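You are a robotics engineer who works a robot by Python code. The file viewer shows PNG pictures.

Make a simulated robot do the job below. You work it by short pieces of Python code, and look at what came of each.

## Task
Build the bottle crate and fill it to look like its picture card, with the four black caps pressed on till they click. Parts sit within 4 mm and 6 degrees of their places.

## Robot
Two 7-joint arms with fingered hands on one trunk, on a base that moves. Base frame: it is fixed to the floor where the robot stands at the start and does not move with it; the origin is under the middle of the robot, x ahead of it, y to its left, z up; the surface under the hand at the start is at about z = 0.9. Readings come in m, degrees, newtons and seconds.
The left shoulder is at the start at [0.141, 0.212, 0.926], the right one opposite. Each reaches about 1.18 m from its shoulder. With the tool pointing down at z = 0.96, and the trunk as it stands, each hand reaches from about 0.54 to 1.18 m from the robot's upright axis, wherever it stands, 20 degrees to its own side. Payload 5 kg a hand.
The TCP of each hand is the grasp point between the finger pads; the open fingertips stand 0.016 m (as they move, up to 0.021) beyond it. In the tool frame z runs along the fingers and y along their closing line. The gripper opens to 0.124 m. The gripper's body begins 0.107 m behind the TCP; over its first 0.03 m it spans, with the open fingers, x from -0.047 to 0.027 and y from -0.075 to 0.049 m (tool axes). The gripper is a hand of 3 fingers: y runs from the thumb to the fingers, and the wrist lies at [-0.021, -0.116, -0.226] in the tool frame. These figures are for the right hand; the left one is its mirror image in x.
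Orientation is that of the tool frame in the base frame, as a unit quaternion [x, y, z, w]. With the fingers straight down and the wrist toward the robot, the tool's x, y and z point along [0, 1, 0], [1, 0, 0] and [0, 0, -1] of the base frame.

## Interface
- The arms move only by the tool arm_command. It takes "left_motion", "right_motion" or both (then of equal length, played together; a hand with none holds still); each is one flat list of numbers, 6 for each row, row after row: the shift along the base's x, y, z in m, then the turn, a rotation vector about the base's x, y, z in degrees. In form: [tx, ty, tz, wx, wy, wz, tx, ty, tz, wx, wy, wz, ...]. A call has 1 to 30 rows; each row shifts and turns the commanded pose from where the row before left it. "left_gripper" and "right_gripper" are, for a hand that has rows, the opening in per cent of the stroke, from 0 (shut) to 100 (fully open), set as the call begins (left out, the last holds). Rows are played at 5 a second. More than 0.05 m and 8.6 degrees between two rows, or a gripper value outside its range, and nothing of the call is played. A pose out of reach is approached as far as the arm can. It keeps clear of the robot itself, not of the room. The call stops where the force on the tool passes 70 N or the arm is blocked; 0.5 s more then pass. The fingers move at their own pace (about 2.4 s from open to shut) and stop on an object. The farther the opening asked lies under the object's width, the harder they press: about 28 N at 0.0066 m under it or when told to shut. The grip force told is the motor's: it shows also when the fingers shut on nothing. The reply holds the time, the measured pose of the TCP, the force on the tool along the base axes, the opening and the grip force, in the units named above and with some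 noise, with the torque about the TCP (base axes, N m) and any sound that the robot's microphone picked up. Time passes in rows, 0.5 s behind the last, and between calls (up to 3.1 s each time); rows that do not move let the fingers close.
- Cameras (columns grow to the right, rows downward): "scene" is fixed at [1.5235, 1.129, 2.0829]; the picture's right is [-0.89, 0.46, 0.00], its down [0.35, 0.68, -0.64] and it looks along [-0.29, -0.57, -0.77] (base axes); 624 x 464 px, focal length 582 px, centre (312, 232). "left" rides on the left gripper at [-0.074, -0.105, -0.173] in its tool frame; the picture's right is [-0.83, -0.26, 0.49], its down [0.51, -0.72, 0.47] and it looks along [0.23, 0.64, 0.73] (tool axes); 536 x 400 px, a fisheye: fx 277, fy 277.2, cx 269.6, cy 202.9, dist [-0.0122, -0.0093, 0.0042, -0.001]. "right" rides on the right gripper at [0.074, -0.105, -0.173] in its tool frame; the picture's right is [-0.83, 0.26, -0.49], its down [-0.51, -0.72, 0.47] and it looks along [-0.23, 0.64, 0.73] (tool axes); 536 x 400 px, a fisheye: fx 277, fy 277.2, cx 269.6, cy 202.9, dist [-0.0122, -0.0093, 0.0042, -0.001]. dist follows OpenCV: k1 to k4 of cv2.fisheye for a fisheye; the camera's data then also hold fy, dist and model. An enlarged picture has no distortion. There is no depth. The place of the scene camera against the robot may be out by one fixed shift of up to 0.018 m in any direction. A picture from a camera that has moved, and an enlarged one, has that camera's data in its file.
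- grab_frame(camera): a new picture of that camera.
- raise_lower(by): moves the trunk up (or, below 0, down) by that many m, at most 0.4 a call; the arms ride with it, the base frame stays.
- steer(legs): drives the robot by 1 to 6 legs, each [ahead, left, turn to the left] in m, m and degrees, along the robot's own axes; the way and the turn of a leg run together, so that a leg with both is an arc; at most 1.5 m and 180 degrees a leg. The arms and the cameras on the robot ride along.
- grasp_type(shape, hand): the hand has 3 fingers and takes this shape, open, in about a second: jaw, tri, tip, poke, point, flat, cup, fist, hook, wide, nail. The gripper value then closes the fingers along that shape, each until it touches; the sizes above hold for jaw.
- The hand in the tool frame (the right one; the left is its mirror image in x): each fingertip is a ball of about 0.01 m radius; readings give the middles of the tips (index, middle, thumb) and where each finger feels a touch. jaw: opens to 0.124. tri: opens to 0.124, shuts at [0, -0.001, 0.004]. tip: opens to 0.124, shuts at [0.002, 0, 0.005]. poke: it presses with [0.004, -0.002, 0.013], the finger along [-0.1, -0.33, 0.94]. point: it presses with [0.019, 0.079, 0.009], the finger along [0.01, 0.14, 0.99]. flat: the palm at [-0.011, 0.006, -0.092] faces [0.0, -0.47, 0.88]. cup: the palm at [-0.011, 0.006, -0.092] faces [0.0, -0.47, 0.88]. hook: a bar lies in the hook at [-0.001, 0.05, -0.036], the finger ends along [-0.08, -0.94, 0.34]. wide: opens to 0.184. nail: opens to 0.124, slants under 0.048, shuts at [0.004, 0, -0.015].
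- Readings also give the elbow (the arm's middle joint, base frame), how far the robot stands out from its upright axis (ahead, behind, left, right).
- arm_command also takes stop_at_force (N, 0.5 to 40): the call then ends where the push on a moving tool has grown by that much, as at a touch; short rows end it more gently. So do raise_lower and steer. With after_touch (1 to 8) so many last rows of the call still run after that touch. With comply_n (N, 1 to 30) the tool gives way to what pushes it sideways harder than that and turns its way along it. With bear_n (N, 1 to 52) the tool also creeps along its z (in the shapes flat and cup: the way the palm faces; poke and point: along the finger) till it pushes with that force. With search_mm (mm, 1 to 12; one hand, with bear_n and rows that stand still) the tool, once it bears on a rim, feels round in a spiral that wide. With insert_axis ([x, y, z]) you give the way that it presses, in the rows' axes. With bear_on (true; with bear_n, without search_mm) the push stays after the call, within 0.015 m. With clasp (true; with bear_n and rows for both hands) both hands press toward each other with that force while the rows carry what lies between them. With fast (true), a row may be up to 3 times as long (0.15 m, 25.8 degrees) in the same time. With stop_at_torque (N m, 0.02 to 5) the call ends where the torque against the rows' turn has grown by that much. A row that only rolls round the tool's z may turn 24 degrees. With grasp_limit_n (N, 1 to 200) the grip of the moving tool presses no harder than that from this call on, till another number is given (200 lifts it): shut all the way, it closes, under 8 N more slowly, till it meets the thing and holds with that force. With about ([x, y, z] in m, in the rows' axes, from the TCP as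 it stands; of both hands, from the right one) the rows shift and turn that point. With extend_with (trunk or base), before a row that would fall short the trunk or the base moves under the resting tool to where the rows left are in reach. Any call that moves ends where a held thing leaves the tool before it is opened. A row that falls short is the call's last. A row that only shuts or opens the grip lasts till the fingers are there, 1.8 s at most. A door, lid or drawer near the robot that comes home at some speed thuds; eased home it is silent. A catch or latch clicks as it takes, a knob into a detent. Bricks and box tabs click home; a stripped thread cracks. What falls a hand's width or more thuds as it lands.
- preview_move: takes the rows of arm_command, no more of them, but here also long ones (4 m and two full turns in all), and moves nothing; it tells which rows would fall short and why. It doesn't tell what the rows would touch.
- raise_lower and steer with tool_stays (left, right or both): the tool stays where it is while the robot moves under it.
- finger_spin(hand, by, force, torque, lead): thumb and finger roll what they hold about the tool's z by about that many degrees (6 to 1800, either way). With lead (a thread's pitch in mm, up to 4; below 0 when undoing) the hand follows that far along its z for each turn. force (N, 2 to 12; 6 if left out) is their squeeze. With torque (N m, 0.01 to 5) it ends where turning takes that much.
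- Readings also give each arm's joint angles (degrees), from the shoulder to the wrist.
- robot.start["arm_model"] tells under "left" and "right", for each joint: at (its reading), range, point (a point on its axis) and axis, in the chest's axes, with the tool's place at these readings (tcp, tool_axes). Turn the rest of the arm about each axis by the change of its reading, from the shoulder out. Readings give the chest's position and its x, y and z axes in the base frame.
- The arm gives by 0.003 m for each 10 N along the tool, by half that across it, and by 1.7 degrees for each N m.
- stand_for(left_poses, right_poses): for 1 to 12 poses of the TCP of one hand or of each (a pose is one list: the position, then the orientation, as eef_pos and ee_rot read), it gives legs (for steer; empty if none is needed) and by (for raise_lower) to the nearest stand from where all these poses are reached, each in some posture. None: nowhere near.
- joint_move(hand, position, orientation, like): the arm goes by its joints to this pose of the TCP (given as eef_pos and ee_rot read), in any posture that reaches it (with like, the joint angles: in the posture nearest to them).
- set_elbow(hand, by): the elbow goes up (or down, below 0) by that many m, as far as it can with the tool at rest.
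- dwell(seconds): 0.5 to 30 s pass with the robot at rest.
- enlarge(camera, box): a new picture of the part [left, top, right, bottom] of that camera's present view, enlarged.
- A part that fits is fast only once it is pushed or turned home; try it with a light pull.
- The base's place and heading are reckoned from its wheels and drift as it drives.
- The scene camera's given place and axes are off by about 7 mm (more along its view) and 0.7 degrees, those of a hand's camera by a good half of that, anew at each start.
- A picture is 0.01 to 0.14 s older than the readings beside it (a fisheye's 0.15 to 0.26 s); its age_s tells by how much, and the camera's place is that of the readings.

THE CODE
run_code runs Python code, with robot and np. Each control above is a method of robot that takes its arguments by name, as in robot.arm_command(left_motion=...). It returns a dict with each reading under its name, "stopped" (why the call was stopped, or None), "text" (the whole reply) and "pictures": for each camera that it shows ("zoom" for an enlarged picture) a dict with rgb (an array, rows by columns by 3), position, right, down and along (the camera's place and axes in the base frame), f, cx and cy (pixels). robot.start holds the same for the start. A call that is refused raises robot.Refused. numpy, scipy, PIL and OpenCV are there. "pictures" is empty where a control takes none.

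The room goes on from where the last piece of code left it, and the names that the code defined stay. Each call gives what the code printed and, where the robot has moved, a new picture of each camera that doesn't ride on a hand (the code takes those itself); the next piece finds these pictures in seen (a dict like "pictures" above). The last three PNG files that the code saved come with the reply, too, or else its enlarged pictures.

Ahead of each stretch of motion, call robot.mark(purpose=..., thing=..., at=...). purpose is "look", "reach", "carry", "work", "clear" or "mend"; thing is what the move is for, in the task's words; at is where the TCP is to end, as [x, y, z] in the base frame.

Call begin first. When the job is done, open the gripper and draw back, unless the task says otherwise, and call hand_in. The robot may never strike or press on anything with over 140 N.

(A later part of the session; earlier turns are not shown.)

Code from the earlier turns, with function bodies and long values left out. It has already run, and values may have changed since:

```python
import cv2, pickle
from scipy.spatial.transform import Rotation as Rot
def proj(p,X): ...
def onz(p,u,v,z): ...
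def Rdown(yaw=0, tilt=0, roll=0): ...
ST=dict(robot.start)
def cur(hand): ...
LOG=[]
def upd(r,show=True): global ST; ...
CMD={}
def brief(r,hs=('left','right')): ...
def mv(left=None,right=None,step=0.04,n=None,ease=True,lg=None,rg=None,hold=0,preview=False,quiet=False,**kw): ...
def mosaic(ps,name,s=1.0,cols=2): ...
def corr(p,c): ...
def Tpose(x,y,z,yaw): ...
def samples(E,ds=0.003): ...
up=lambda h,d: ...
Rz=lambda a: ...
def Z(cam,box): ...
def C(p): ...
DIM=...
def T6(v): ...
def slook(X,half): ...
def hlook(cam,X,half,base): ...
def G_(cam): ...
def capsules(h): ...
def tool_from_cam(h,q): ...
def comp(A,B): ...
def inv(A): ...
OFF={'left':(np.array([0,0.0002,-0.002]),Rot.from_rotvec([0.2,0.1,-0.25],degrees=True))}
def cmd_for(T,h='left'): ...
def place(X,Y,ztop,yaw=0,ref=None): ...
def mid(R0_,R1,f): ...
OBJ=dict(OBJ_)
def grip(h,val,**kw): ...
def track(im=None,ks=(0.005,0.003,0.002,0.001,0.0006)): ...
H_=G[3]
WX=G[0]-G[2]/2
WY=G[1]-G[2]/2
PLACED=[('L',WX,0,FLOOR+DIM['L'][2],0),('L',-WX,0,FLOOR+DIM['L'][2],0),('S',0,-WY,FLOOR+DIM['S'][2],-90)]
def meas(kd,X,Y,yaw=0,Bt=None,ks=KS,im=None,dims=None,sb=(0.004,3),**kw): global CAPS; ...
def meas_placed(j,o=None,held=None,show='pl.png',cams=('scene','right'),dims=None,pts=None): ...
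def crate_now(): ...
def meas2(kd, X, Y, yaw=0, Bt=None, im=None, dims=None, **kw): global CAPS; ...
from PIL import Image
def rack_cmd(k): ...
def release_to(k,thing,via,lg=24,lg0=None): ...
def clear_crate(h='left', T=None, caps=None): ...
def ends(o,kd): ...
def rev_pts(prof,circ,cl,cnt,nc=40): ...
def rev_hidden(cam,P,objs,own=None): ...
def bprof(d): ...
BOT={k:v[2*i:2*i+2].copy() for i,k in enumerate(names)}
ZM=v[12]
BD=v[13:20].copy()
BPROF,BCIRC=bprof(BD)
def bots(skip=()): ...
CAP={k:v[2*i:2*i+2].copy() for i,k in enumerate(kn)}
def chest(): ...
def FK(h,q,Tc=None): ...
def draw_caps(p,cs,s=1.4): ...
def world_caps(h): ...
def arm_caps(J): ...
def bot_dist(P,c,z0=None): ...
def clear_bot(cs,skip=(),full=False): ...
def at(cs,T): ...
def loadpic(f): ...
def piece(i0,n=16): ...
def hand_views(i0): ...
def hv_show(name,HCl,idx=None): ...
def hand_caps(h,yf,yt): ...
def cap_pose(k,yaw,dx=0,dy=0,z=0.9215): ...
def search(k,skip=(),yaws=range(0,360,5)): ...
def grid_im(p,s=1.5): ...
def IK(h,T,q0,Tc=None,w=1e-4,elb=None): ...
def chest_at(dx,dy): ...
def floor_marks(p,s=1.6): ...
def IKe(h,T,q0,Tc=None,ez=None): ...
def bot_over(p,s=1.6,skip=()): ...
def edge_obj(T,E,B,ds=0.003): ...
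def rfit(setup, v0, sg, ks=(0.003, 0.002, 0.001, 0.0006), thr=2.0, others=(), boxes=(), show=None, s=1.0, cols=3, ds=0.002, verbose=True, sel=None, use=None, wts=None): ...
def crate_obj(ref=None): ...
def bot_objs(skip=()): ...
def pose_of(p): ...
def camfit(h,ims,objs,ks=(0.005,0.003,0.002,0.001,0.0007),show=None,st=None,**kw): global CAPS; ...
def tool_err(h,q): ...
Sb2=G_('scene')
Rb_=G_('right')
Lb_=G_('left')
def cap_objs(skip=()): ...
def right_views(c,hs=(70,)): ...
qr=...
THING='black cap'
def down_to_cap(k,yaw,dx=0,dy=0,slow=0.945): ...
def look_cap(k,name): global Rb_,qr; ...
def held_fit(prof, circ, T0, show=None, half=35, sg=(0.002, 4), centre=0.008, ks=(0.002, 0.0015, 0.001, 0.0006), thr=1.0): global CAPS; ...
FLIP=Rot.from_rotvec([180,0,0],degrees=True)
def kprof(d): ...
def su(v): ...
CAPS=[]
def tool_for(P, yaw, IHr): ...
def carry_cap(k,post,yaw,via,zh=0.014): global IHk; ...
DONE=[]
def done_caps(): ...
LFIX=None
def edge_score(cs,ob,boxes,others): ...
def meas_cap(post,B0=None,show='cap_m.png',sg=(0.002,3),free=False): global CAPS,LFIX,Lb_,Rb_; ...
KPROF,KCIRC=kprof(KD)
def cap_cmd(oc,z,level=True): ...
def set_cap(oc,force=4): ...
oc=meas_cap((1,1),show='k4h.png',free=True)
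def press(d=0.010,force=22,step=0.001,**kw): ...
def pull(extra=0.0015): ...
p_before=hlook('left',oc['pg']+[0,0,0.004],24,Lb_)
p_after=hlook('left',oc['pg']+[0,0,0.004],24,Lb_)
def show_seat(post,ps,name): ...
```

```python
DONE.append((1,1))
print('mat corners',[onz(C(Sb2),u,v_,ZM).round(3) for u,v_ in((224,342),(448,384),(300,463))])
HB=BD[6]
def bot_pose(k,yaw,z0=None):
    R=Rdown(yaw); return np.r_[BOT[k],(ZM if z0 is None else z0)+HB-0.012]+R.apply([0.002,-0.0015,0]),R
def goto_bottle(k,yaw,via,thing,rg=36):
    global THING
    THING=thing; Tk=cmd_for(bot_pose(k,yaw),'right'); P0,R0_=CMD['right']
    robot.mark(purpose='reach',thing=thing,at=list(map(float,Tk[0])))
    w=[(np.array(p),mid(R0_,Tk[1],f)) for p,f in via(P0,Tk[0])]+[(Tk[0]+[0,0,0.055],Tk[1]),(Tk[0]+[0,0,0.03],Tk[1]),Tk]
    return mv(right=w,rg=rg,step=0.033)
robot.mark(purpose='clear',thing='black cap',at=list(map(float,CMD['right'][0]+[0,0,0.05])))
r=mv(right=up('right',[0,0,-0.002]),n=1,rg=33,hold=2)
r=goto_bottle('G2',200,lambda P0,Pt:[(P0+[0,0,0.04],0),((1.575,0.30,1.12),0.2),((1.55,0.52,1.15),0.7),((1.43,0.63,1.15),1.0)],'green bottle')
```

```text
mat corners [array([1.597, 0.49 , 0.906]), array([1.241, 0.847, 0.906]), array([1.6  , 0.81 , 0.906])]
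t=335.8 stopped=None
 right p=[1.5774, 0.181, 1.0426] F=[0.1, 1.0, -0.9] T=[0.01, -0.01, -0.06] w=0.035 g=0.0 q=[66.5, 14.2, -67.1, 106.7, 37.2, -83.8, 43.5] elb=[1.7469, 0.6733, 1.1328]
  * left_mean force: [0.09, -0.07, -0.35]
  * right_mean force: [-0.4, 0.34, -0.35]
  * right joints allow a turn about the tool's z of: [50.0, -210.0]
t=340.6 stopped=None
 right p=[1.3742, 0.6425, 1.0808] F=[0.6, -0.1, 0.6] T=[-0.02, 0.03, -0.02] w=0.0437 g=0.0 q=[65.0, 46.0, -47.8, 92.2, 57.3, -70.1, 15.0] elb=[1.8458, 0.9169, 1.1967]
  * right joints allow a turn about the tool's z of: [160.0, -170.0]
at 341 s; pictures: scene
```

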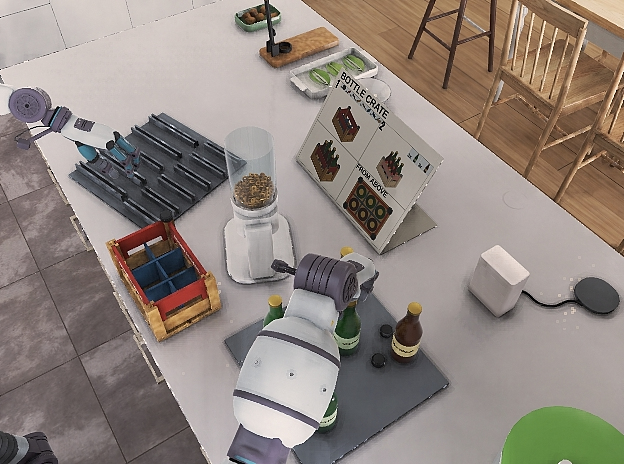

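```python
def look_bot(k,name):
    global Rb_,qr
    Rb_=G_('right'); c=np.r_[BOT[k],ZM+HB-0.02]
    ims=[hlook('right',c,50,Rb_),hlook('right',c-[0,0,0.1],90,Rb_),Z('right',[20,20,270,330])]
    qr=camfit('right',ims,bot_objs()+cap_objs()+[crate_obj()],show=name); T=tool_err('right',qr)
    print('  top in tool',(T[1].inv().apply(np.r_[BOT[k],ZM+HB]-T[0])*1e3).round(1),'tips',ST['right_fingertips'],ST.get('right_touch')); return T
T=look_bot('G2','g2a.png')
tim=track(); mosaic([tim[0],tim[1]],'cr5.png',1.3,2)
```

```text
right tool [1.3756 0.6443 1.0857] - reading [1.4 1.8 4.9] [ 0.03 -0.25  0.12] - cmd [2.6 0.4 3.4] [0.13 0.1  0.07]
  top in tool [-4.6  1.2 -8.5] tips [[0.0082, 0.0319, 0.0052], [-0.0145, 0.0319, 0.0058], [-0.0009, -0.0331, 0.0046]] [[0.0045, 0.0151, 0.0053], [-0.0111, 0.0136, 0.0046], [-0.0007, -0.0133, 0.0061]]
  crate [  1.6418   0.2887   0.9025 181.1019] moved [ 0.39 -0.64  0.    0.22]
at 341 s; pictures: g2a.png, cr5.png
```

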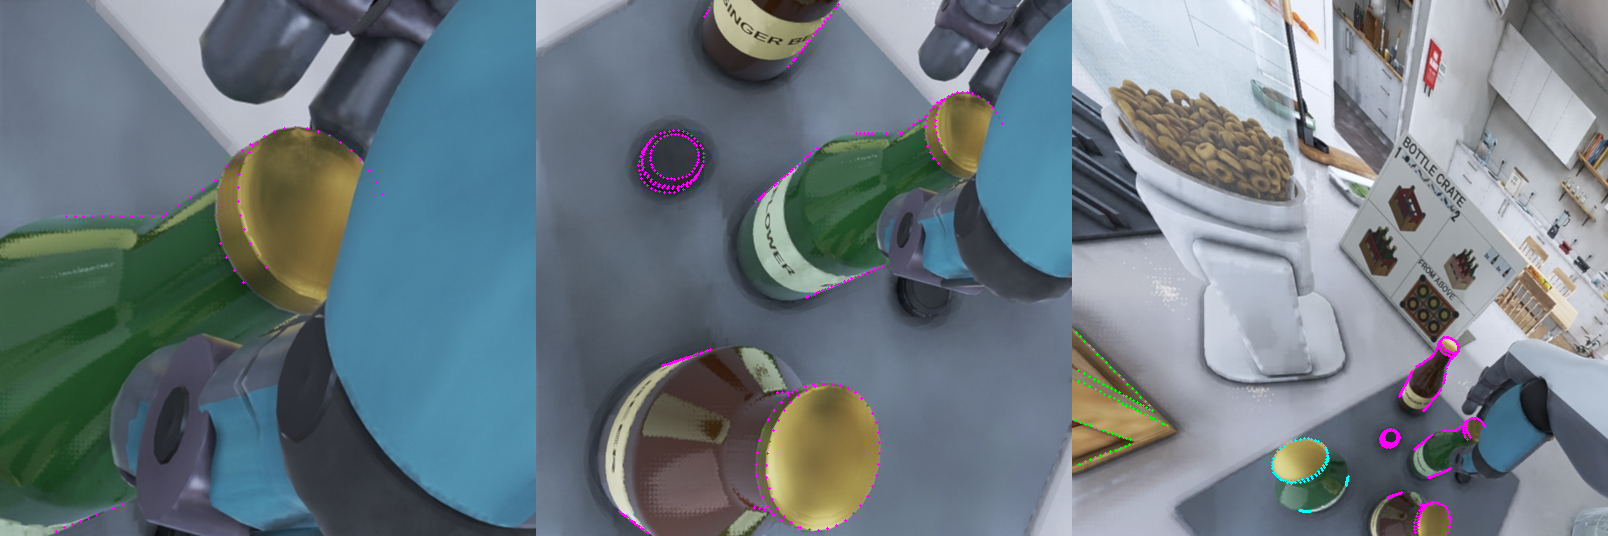

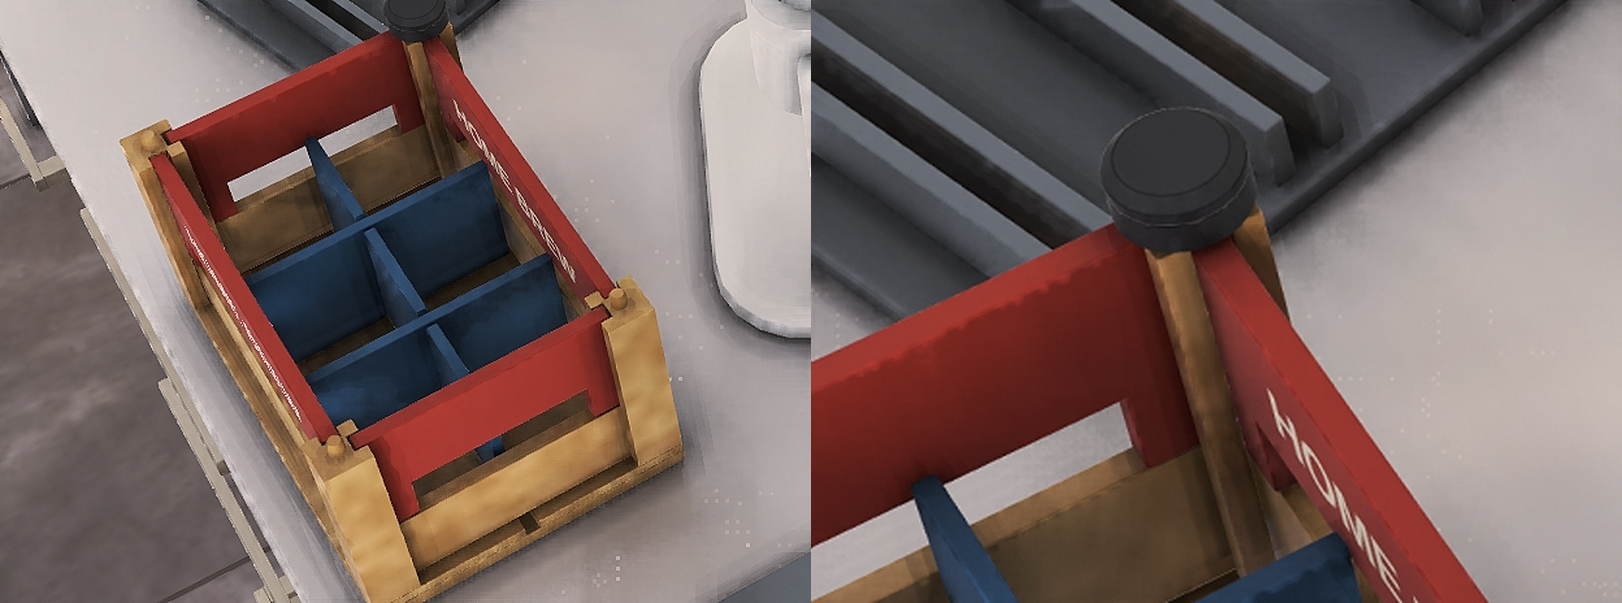

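```python
EXTRA=[]
def top_edges(j,a,b,dz):
    kd,X,Y,zt,yaw=PLACED[j]; R=Rz(round(yaw/90)*90); T_=0.0029 if kd[0]=='B' else 0.0039; L=DIM[kd][0]/2-(0.001 if kd[0]=='B' else 0.012)
    segs=[(-L,L)] if kd!='BL' else [(-L,-0.040),(-0.028,0.028),(0.040,L)]; E=[]
    for y0,y1 in segs:
        for sx in(1,-1): E.append([[sx*T_+a+b*y/L,y,dz] for y in(y0,y1)])
    return R.apply(np.array(E).reshape(-1,3)).reshape(-1,2,3)+[X,Y,zt]
def fit_tops(cams=('scene','left'),show=None,right=None):
    global CAPS,EXTRA,LFIX,TOPS
    EXTRA=[]; tc=OBJ['crate1'][:3]; Lb=G_('left'); ims=[slook(tc+[0,0,0.08],62)]+[slook(place(a*0.035,b*0.055,0.1)[0],30) for a,b in((1,1),(1,-1),(-1,1),(-1,-1))]+[hlook('left',tc+[0,0,0.07],85,Lb),hlook('left',tc+[0,0,0.1],55,Lb)]
    js=list(range(4,11)); E0=crate_obj(); st=LFIX or pose_of(C(Lb)); CAPS=world_caps('right')[:-1]+capsules('left')[:-1]; Br=crate_now()[1]; r0=OBJ['crate1']
    base=[top_edges(j,0,0,0) for j in js]; smp=[samples(E,0.003) for E in base]
    def su(v):
        T=Tpose(*(r0+[v[27],v[28],0,v[29]])); obs=[(T,)+E0[1:]]; Ps=[];Ts=[]
        for i,j in enumerate(js):
            E=top_edges(j,*v[3*i:3*i+3]); ids,ts=smp[i]; Ps.append(E[ids,0]+(E[ids,1]-E[ids,0])*ts[:,None]); d=E[ids,1]-E[ids,0]; Ts.append(d/np.linalg.norm(d,axis=1,keepdims=True))
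        obs.append((T,np.concatenate(Ps)+[0,0,0.0],np.concatenate(Ts),[]))
        return [C(p) if p['cam']=='scene' else {**p,**corr(st,v[21:27])} for p in ims],obs
    v=rfit(su,np.zeros(30),[0.001,0.001,0.0002]*7+[0.001]*3+[0.001]*3+[0.002,0.002,0.5],ks=(0.0015,0.001,0.0007,0.0005),others=done_caps()+globals().get('INB',[]),show=show,cols=4,verbose=False,s=0.9)
    print((v[:21].reshape(7,3)*1e3).round(2).tolist(),v[27:]); OBJ['crate1']=r0+[v[27],v[28],0,v[29]]; LFIX=corr(st,v[21:27]); TOPS=v[:21].reshape(7,3)
    EXTRA=[top_edges(j,*v[3*i:3*i+3])+[0,0,0.0003] for i,j in enumerate(js)]
fit_tops(show='tops1.png')
```

```text
[[-1.09, 0.14, 0.17], [1.12, -0.3, 0.29], [0.75, -0.57, 0.2], [0.01, 0.06, -0.22], [-0.27, 0.04, -0.18], [-0.52, 0.01, -0.12], [-0.19, -0.39, 0.02]] [-0.      0.     -0.0044]
at 341 s; pictures: none, as the robot has not moved
```

View /workdir/runs/start0/tops1.png

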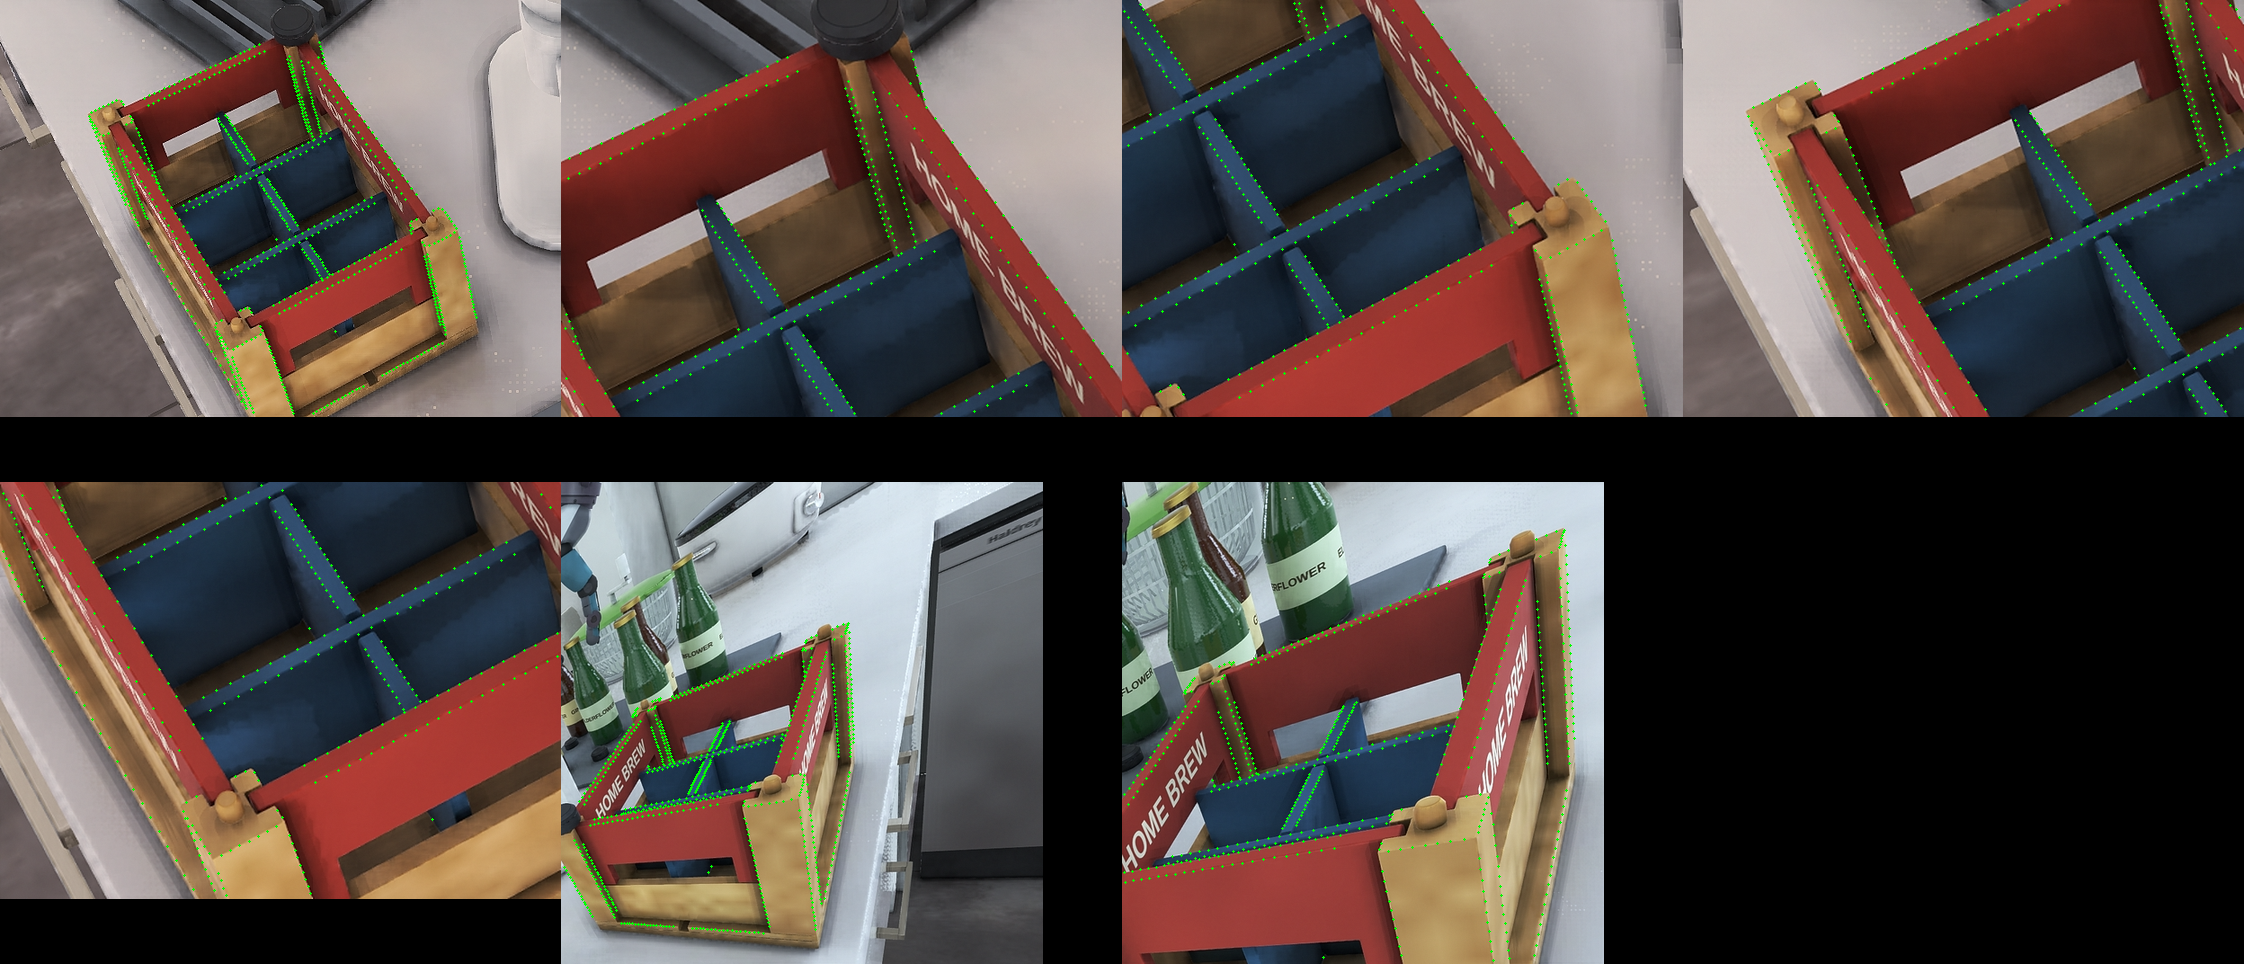

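```python
def commit_tops():
    global EXTRA
    for i,j in enumerate(range(4,11)):
        kd,X,Y,zt,yaw=PLACED[j]; d=Rz(round(yaw/90)*90).apply([TOPS[i,0],0,TOPS[i,2]]); PLACED[j]=(kd,X+d[0],Y+d[1],zt+d[2],yaw)
    EXTRA=[top_edges(j,0,TOPS[i,1],0) for i,j in enumerate(range(4,11))]
commit_tops(); print([np.round(p[1:4],4).tolist() for p in PLACED[4:]])
P0,R0_=CMD['right']
r=mv(right=(P0+R0_.apply([-0.0025,0,0.002]),R0_),n=1,rg=0,grasp_limit_n=28,quiet=True)
r=grip('right',0)
P0,R0_=CMD['right']; newG2=np.array([1.561,0.642]); d=np.r_[newG2-BOT['G2'],0]
robot.mark(purpose='carry',thing='green bottle',at=list(map(float,P0+d)))
r=mv(right=(P0+[0,0,0.02],R0_),n=2,hold=2)
```

```text
[[-0.0001, 0.0016, 0.0838], [0.0002, -0.033, 0.0839], [0.0003, 0.0351, 0.0839], [0.0, 0.1036, 0.122], [-0.0, -0.1033, 0.122], [0.069, 0.0, 0.1221], [-0.0697, 0.0, 0.1222]]
t=342.3 stopped=None
 right p=[1.3738, 0.6456, 1.0795] F=[0.2, -0.4, 0.1] T=[-0.04, 0.08, 0.03] w=0.0183 g=27.7 q=[64.8, 46.1, -47.7, 92.0, 57.4, -69.7, 14.8] elb=[1.8517, 0.9173, 1.196]
  * left_mean force: [0.2, -0.15, 0.06]
  * right_mean force: [-0.08, 0.05, 0.32]
  * right_touch: [[0.0049, 0.0116, 0.0054], [-0.0124, 0.0113, 0.0041], [-0.0014, -0.0114, 0.0035]]
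  * right joints allow a turn about the tool's z of: [160.0, -170.0]
t=343.4 stopped=None
 right p=[1.3734, 0.6455, 1.0992] F=[0.6, -0.2, -4.9] T=[-0.04, -0.03, -0.01] w=0.0165 g=28.4 q=[66.2, 46.1, -47.2, 92.3, 58.1, -71.6, 14.8] elb=[1.8476, 0.9188, 1.2016]
  * left_mean force: [0.07, 0.4, 0.23]
  * right_mean force: [0.22, -0.06, -4.84]
  * right_touch: [[0.0049, 0.0103, 0.0055], [-0.0125, 0.0125, 0.0042], [-0.0004, -0.011, 0.0031]]
  * right joints allow a turn about the tool's z of: [170.0, -170.0]
at 343 s; pictures: scene
```

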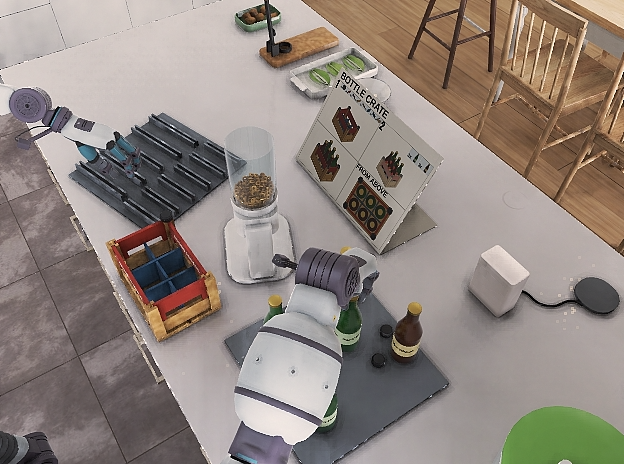

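```python
BCIRC2=BCIRC+[(BD[0],0.003)]
def meas_bot(B0=None,show='bm.png',ref='mat',sg=(0.003,2),skip=(),cams=('right','scene','left')):
    # the held bottle; B0 is its bottom centre
    global CAPS,LFIX,Rb_,Lb_
    Rb_=G_('right'); Tt=tool_from_cam('right',C(Rb_))
    if B0 is None: B0=comp((CMD['right'][0]+OFF['right'][0],CMD['right'][1]),IHb)
    pt=lambda h:B0[0]+B0[1].apply([0,0,h]); tc=OBJ['crate1'][:3]+[0,0,0.07]
    ims=[hlook('right',pt(0.165),50,Rb_),hlook('right',pt(0.04),75,Rb_)]
    if 'left' in cams: Lb_=G_('left'); ims+=[hlook('left',pt(0.09),70 if ref=='crate' else 45,Lb_)]
    if 'scene' in cams: ims+=[slook(pt(0.09),48)]
    n=len(ims); ex=[hlook('right',tc,110,Rb_),hlook('left',tc,85,Lb_)] if ref=='crate' else [Z('right',[20,20,270,330])]
    tp=np.array(ST['right_fingertips']); J,_=FK('right',ST['right_joint angles']); hcs=hand_caps('right',tp[:2,1].mean(),tp[2,1])
    CAPS=at(hcs,Tt)[:-3]+arm_caps(J)[:3]; fat=[(r_+0.004,z) for r_,z in BPROF]
    objs=[crate_obj()]+bot_objs(skip)+[(T_,BPROF,BCIRC) for T_,_ in INB]+([] if ref=='crate' else cap_objs()); oth=done_caps()+[(B0,fat)]
    st={'right':pose_of(C(Rb_)),'left':LFIX}; hi=[p for p in ims+ex if p['cam']=='right']
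    qr=camfit2(hi,objs,st['right'],oth); Tt=tool_err('right',qr)
    if ref=='crate':
        r0=OBJ['crate1']; E0=objs[0]; li=[{**p,**LFIX} for p in ims+ex if p['cam']=='left']
        v=rfit(lambda v:(li,[(Tpose(*(r0+[v[0],v[1],0,v[2]])),)+E0[1:]]),np.zeros(3),[0.002,0.002,0.5],ks=(0.003,0.002,0.001,0.0006),others=oth+INB,verbose=False); print('  crate moved',(v*[1e3,1e3,1]).round(2))
    cs=[{**p,**qr} if p['cam']=='right' else {**p,**LFIX} if p['cam']=='left' else C(p) for p in ims]
    CAPS=at(hcs,Tt)[:-3]+arm_caps(J)[:3]; B0=comp(Tt,IHb); top=B0[0]+B0[1].apply([0,0,HB-0.015]); Tc=Tpose(*OBJ['crate1'])
    def pose(u): R=Rot.from_rotvec([u[3],u[4],0],degrees=True)*B0[1]; return top+u[:3]-R.apply([0,0,HB-0.015]),R
    u=rfit(lambda u:(cs,[(pose(u),BPROF,BCIRC2)]),np.zeros(5),[sg[0]]*3+[sg[1]]*2,ks=(0.006,0.004,0.002,0.001,0.0007),boxes=[(Tc[0],Tc[1],crate_now()[1])],others=done_caps()+bots(skip)+INB,show=show,s=1.0,cols=4)
    B=pose(u); ih=comp(inv(Tt),B); a=B[1].apply([0,0,1])
    print('  bottom',B[0].round(4),'lean',np.degrees(a[:2]).round(2),'sd',(rfit.sd*[1e3,1e3,1e3,1,1]).round(2),'in tool',(ih[0]*1e3).round(1),np.degrees(ih[1].apply([0,0,1])[:2]).round(1),'top',((ih[0]+ih[1].apply([0,0,HB]))*1e3).round(1))
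    return {'B':B,'ih':ih,'Tt':Tt,'cs':cs}
def camfit2(ims,objs,st,others):
    v=rfit(lambda v:([{**p,**corr(st,v)} for p in ims],objs),np.zeros(6),[0.003]*3+[0.003]*3,ks=(0.005,0.003,0.002,0.001,0.0007),ds=0.004,verbose=False,others=others,show='bm_r.png')
    return corr(st,v)
INB=[]; IHb=(np.array([-0.002,0.001,HB-0.0105]),FLIP)
ob=meas_bot(show='g2b.png',skip=('G2',))
```

```text
right tool [1.3746 0.6469 1.0988] - reading [ 1.2  1.4 -0.4] [-0.2  -0.06  0.08] - cmd [ 2.4  0.7 -1.5] [-0.1   0.29  0.03]
  fit [(0, 0, 93, 0.14), (1, 0, 179, 0.18), (2, 0, 196, 0.39), (3, 0, 105, 0.33)]
  bottom [1.374  0.6486 0.926 ] lean [-0.82  0.36] sd [0.03 0.02 0.04 0.01 0.02] in tool [ -1.8  -0.9 172.8] [-0.6  0.9] top [ -3.8   2.2 -15.4]
at 343 s; pictures: bm_r.png
```

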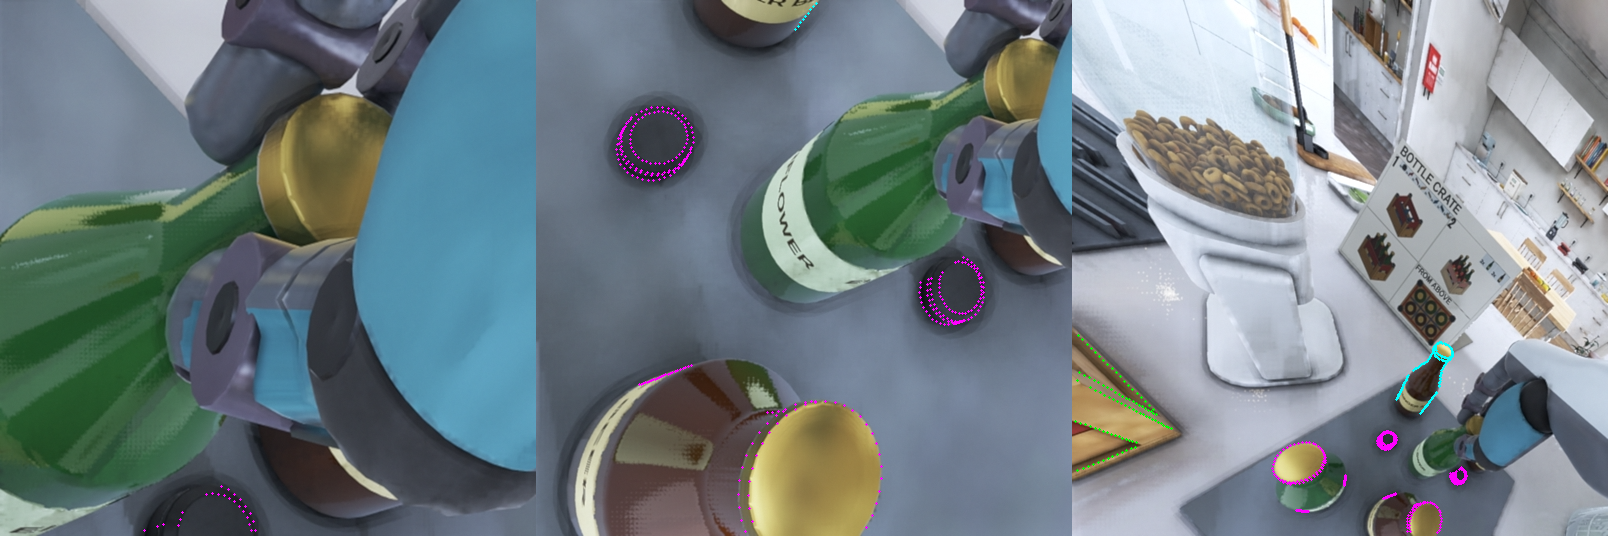

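View /workdir/runs/start0/g2b.png

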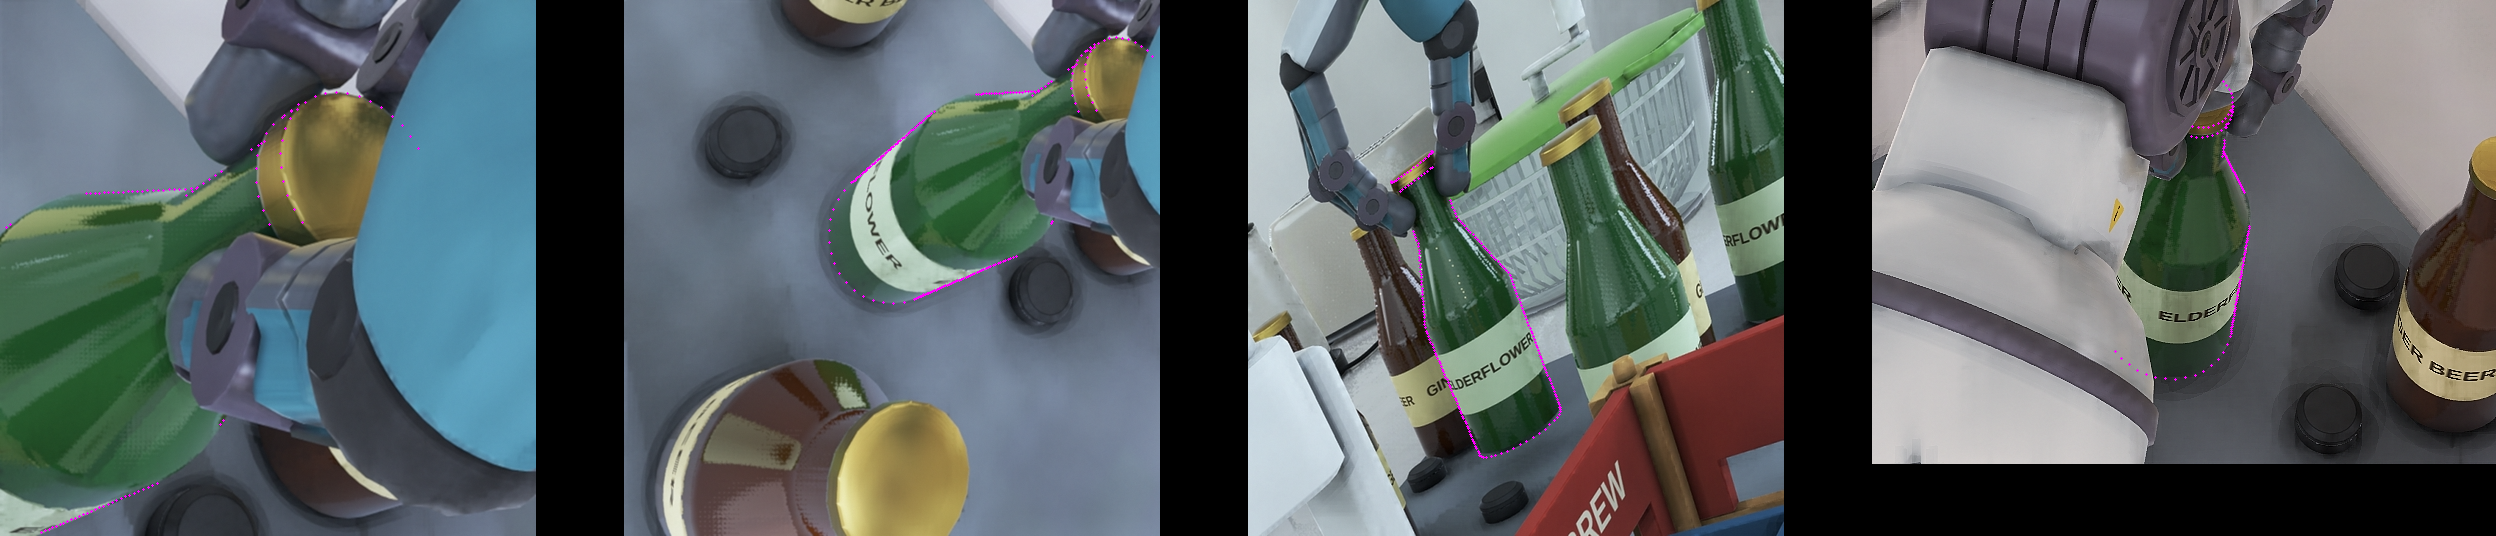

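```python
IHb=ob['ih']; OFF['right']=(np.array([0.002,0.0015,-0.001]),Rot.identity())
Te=cmd_for(tool_for(np.r_[newG2,ZM],205,IHb),'right'); P0,R0_=CMD['right']; zt=Te[0][2]+0.208
w=[(np.r_[P0[:2],zt-0.012],R0_),(np.r_[P0[:2]+[0.03,0],zt],R0_),(np.r_[Te[0][:2]-[0.03,0],zt],Te[1]),(np.r_[Te[0][:2],zt-0.012],Te[1]),(Te[0]+[0,0,0.014],Te[1])]
r=mv(right=w,step=0.028)
r=mv(right=(Te[0]-[0,0,0.006],Te[1]),n=5,ease=False,stop_at_force=4)
```

```text
t=344.6 stopped=stopped in row 5 (right hand): the held thing left the tool; the commanded pose is now the measured one
 right p=[1.3723, 0.6426, 1.1778] F=[-1.1, -0.5, 0.3] T=[0.01, -0.06, 0.04] w=0.0 g=5.8 q=[72.1, 45.9, -46.3, 92.9, 60.8, -77.2, 15.3] elb=[1.828, 0.9183, 1.2356]
  * right joints allow a turn about the tool's z of: [170.0, -160.0]
  * stopped in row 5 (right hand): the held thing left the tool; the commanded pose is now the measured one
t=353.7 stopped=None
 right p=[1.5658, 0.6358, 1.0711] F=[0.2, 0.2, -0.6] T=[-0.02, -0.02, 0.0] w=0.0 g=28.4 q=[51.8, 63.9, -44.7, 122.0, 58.5, -66.8, 26.0] elb=[1.9748, 1.0117, 1.2205]
  * right joints allow a turn about the tool's z of: [130.0, -200.0]
at 354 s; pictures: scene
```

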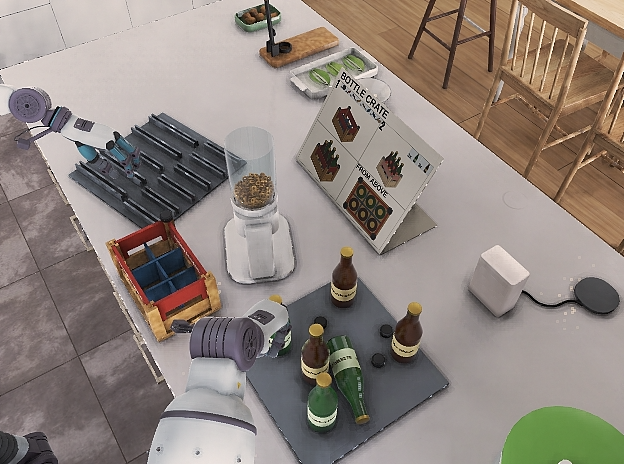

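```python
for L in LOG[-6:]: print(L['t'],L['right_width'],L['right_grip_force'],L['right_fingertips'],L.get('right_touch'),[l for l in L['text'].split('\n') if 'heard' in l])
Rb_=G_('right'); Lb_=G_('left')
mosaic([Z('scene',[215,235,460,440]),Z('scene',[300,320,400,435]),Rb_,hlook('left',np.array([1.40,0.70,0.98]),45,Lb_)],'fall1.png',1.5,2)
```

```text
340.6 0.0437 0.0 [[0.0082, 0.0319, 0.0052], [-0.0145, 0.0319, 0.0058], [-0.0009, -0.0331, 0.0046]] None []
341.3 0.0327 0.1 [[0.0082, 0.0248, 0.0056], [-0.0151, 0.0253, 0.0054], [0.0002, -0.0274, 0.004]] None []
342.3 0.0183 27.7 [[0.0088, 0.0162, 0.0035], [-0.0163, 0.0168, 0.0045], [-0.0004, -0.019, 0.0024]] [[0.0049, 0.0116, 0.0054], [-0.0124, 0.0113, 0.0041], [-0.0014, -0.0114, 0.0035]] []
343.4 0.0165 28.4 [[0.0103, 0.0152, 0.0049], [-0.0163, 0.0168, 0.0045], [-0.0004, -0.019, 0.0024]] [[0.0049, 0.0103, 0.0055], [-0.0125, 0.0125, 0.0042], [-0.0004, -0.011, 0.0031]] []
344.6 0.0 5.8 [[0.0097, 0.0096, 0.0047], [-0.0158, 0.0068, 0.0043], [0.0009, -0.0097, 0.0028]] None []
353.7 0.0 28.4 [[0.0124, 0.0051, 0.0041], [-0.0159, 0.0016, 0.0023], [-0.001, -0.0024, 0.0016]] None []
at 354 s; pictures: fall1.png
```

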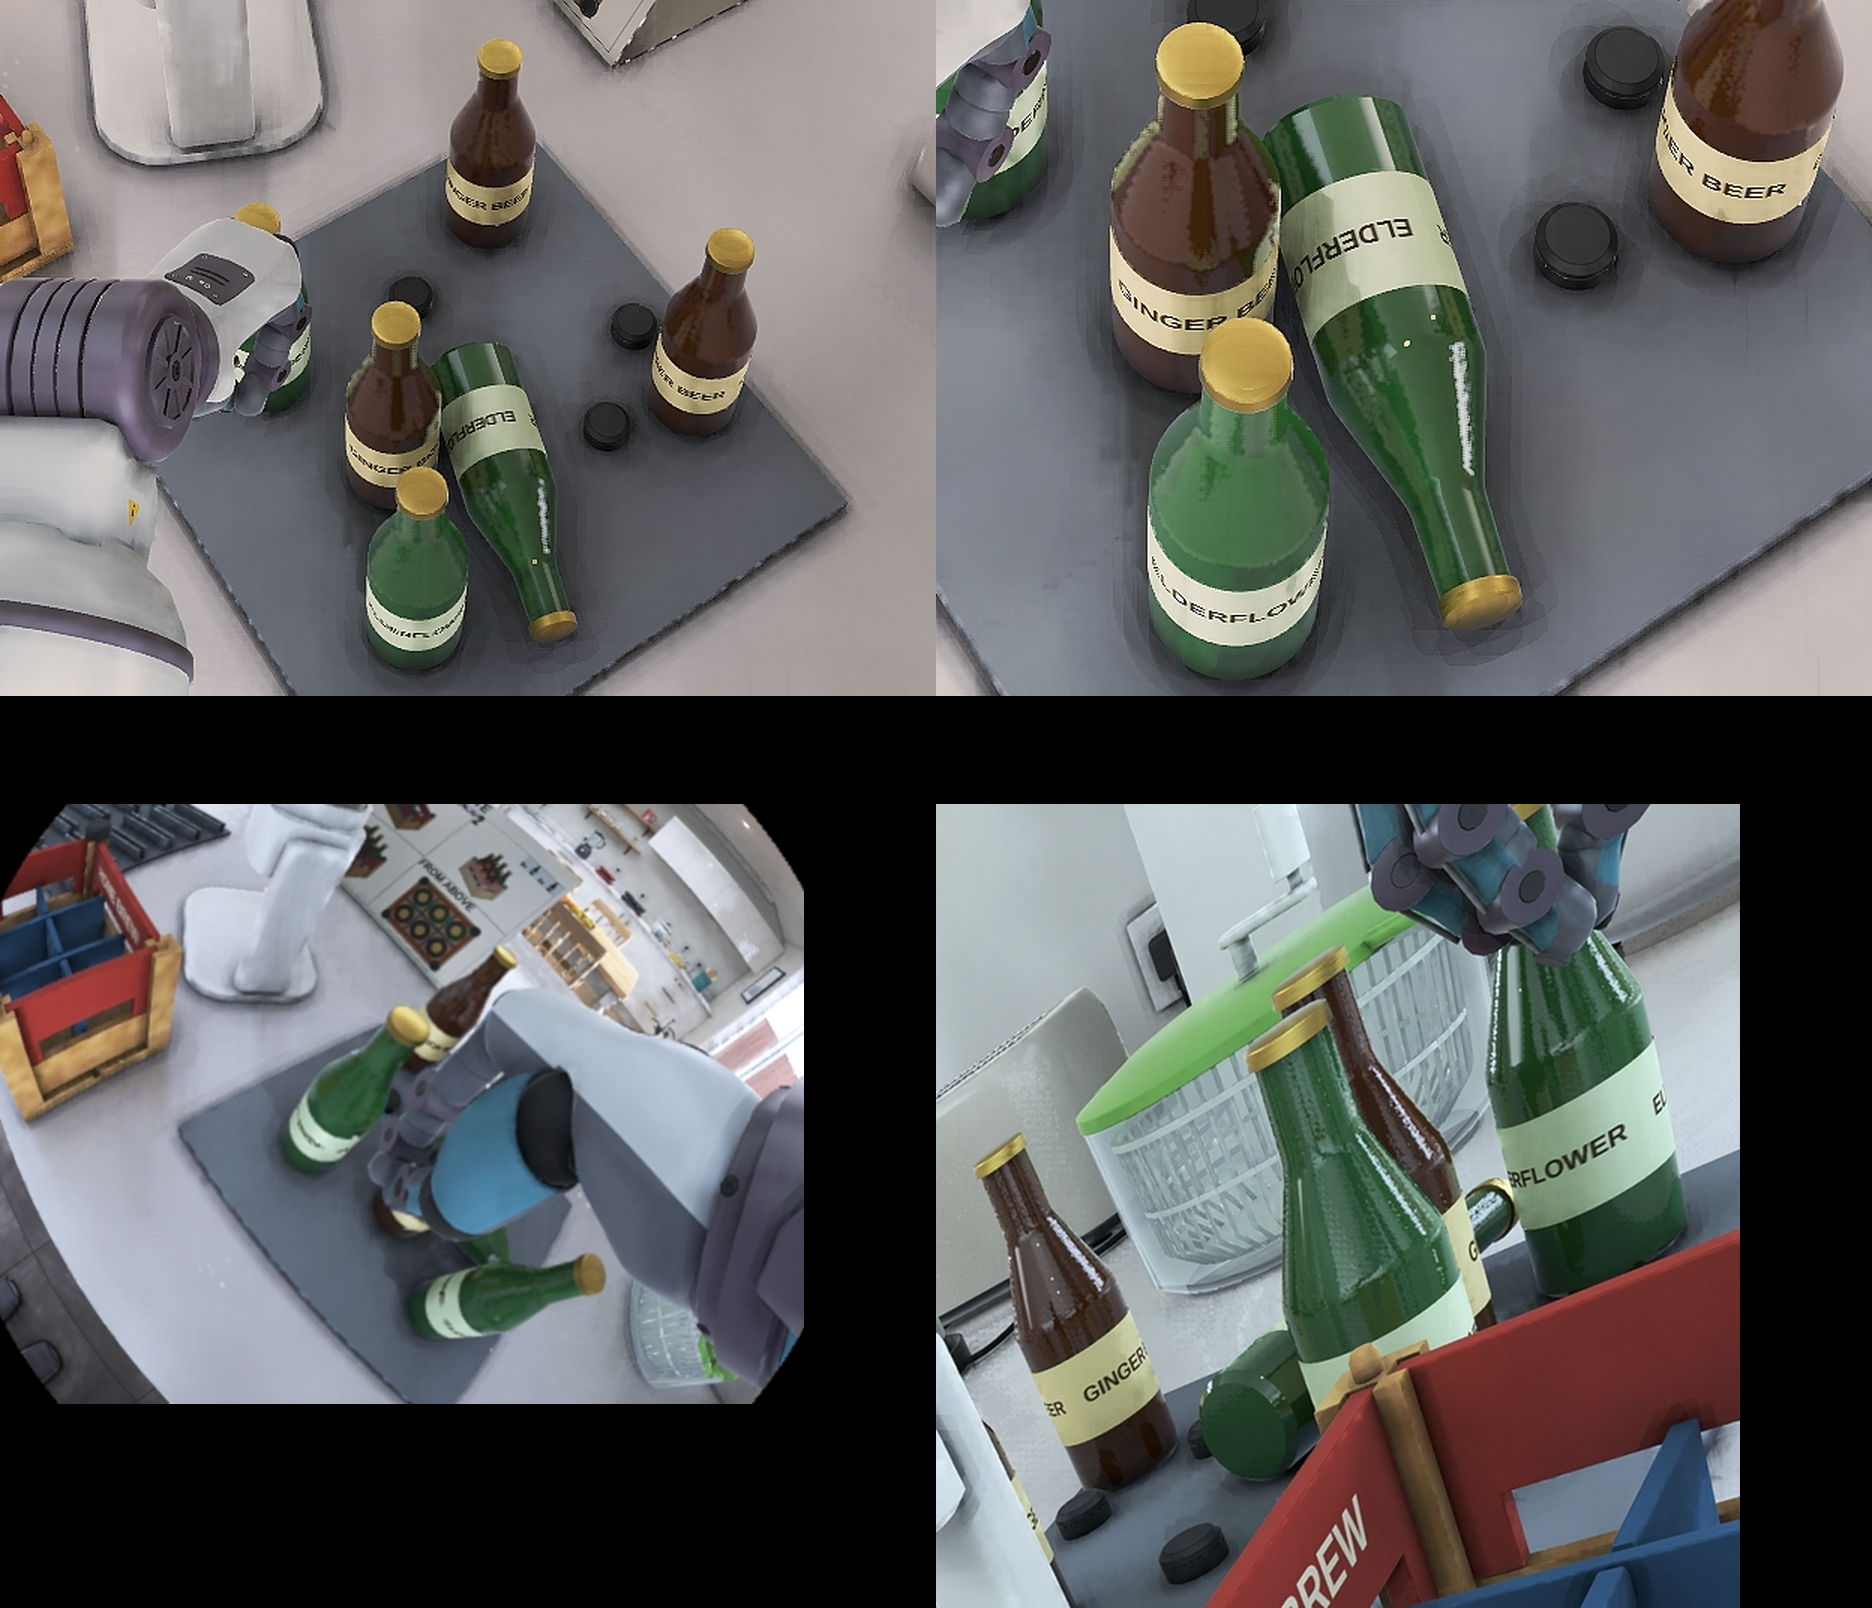

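```python
BOT.pop('G2'); names=list(BOT); kn=list(CAP); print(names,kn)
sq=C(Z('scene',[300,320,400,435])); a=onz(sq,(1335-936)/1.5,120/1.5,ZM+0.029); b=onz(sq,(1480-936)/1.5,603/1.5,ZM+0.029); print(a,b,np.linalg.norm(a-b))
def lying(x,y,hd): return np.array([x,y,ZM+BD[0]]),Rz(hd)*Rot.from_euler('y',90,degrees=True)
hd=np.degrees(np.arctan2(*(b-a)[1::-1])); a0=b[:2]-HB*np.array([np.cos(np.radians(hd)),np.sin(np.radians(hd))])
ims=[slook(np.r_[BOT[k],1.0],42) for k in names]+[slook((a+b)/2,50)]+[slook(np.r_[CAP[k],0.915],13) for k in kn]+[hlook('left',np.array([1.40,0.70,0.98]),45,Lb_)]
cs=[C(p) if p['cam']=='scene' else {**p,**LFIX} for p in ims]; CAPS=world_caps('right')[:-1]
def su(v): return cs,[((np.r_[v[2*i:2*i+2],ZM],Rot.identity()),BPROF,BCIRC) for i in range(5)]+[((np.r_[v[10+2*i:12+2*i],ZM+0.001],Rot.identity()),KPROF,KCIRC) for i in range(3)]+[(lying(*v[16:19]),BPROF,BCIRC2)]
v0=np.r_[np.concatenate([BOT[k] for k in names]),np.concatenate([CAP[k] for k in kn]),a0,hd]; Tc=Tpose(*OBJ['crate1'])
v=rfit(su,v0,[0.002]*16+[0.005,0.005,3],ks=(0.003,0.002,0.001,0.0006),thr=1.2,show='fall2.png',cols=5,s=0.8,verbose=False,boxes=[(Tc[0],Tc[1],crate_now()[1])])
print(((v-v0)[:16].reshape(8,2)*1e3).round(1).tolist(),v[16:])
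```

```text
['B1', 'G1', 'B2', 'B3', 'G3'] ['K1', 'K2', 'K3']
[1.3874 0.6411 0.935 ] [1.4524 0.8165 0.935 ] 0.1870673604843804
[[-0.1, -0.1], [-0.4, -0.7], [-0.2, -0.2], [-0.1, -0.1], [-0.2, -0.1], [-0.3, -0.8], [0.1, -0.0], [0.1, 0.0]] [ 1.3912  0.641  70.7422]
at 354 s; pictures: none, as the robot has not moved
```

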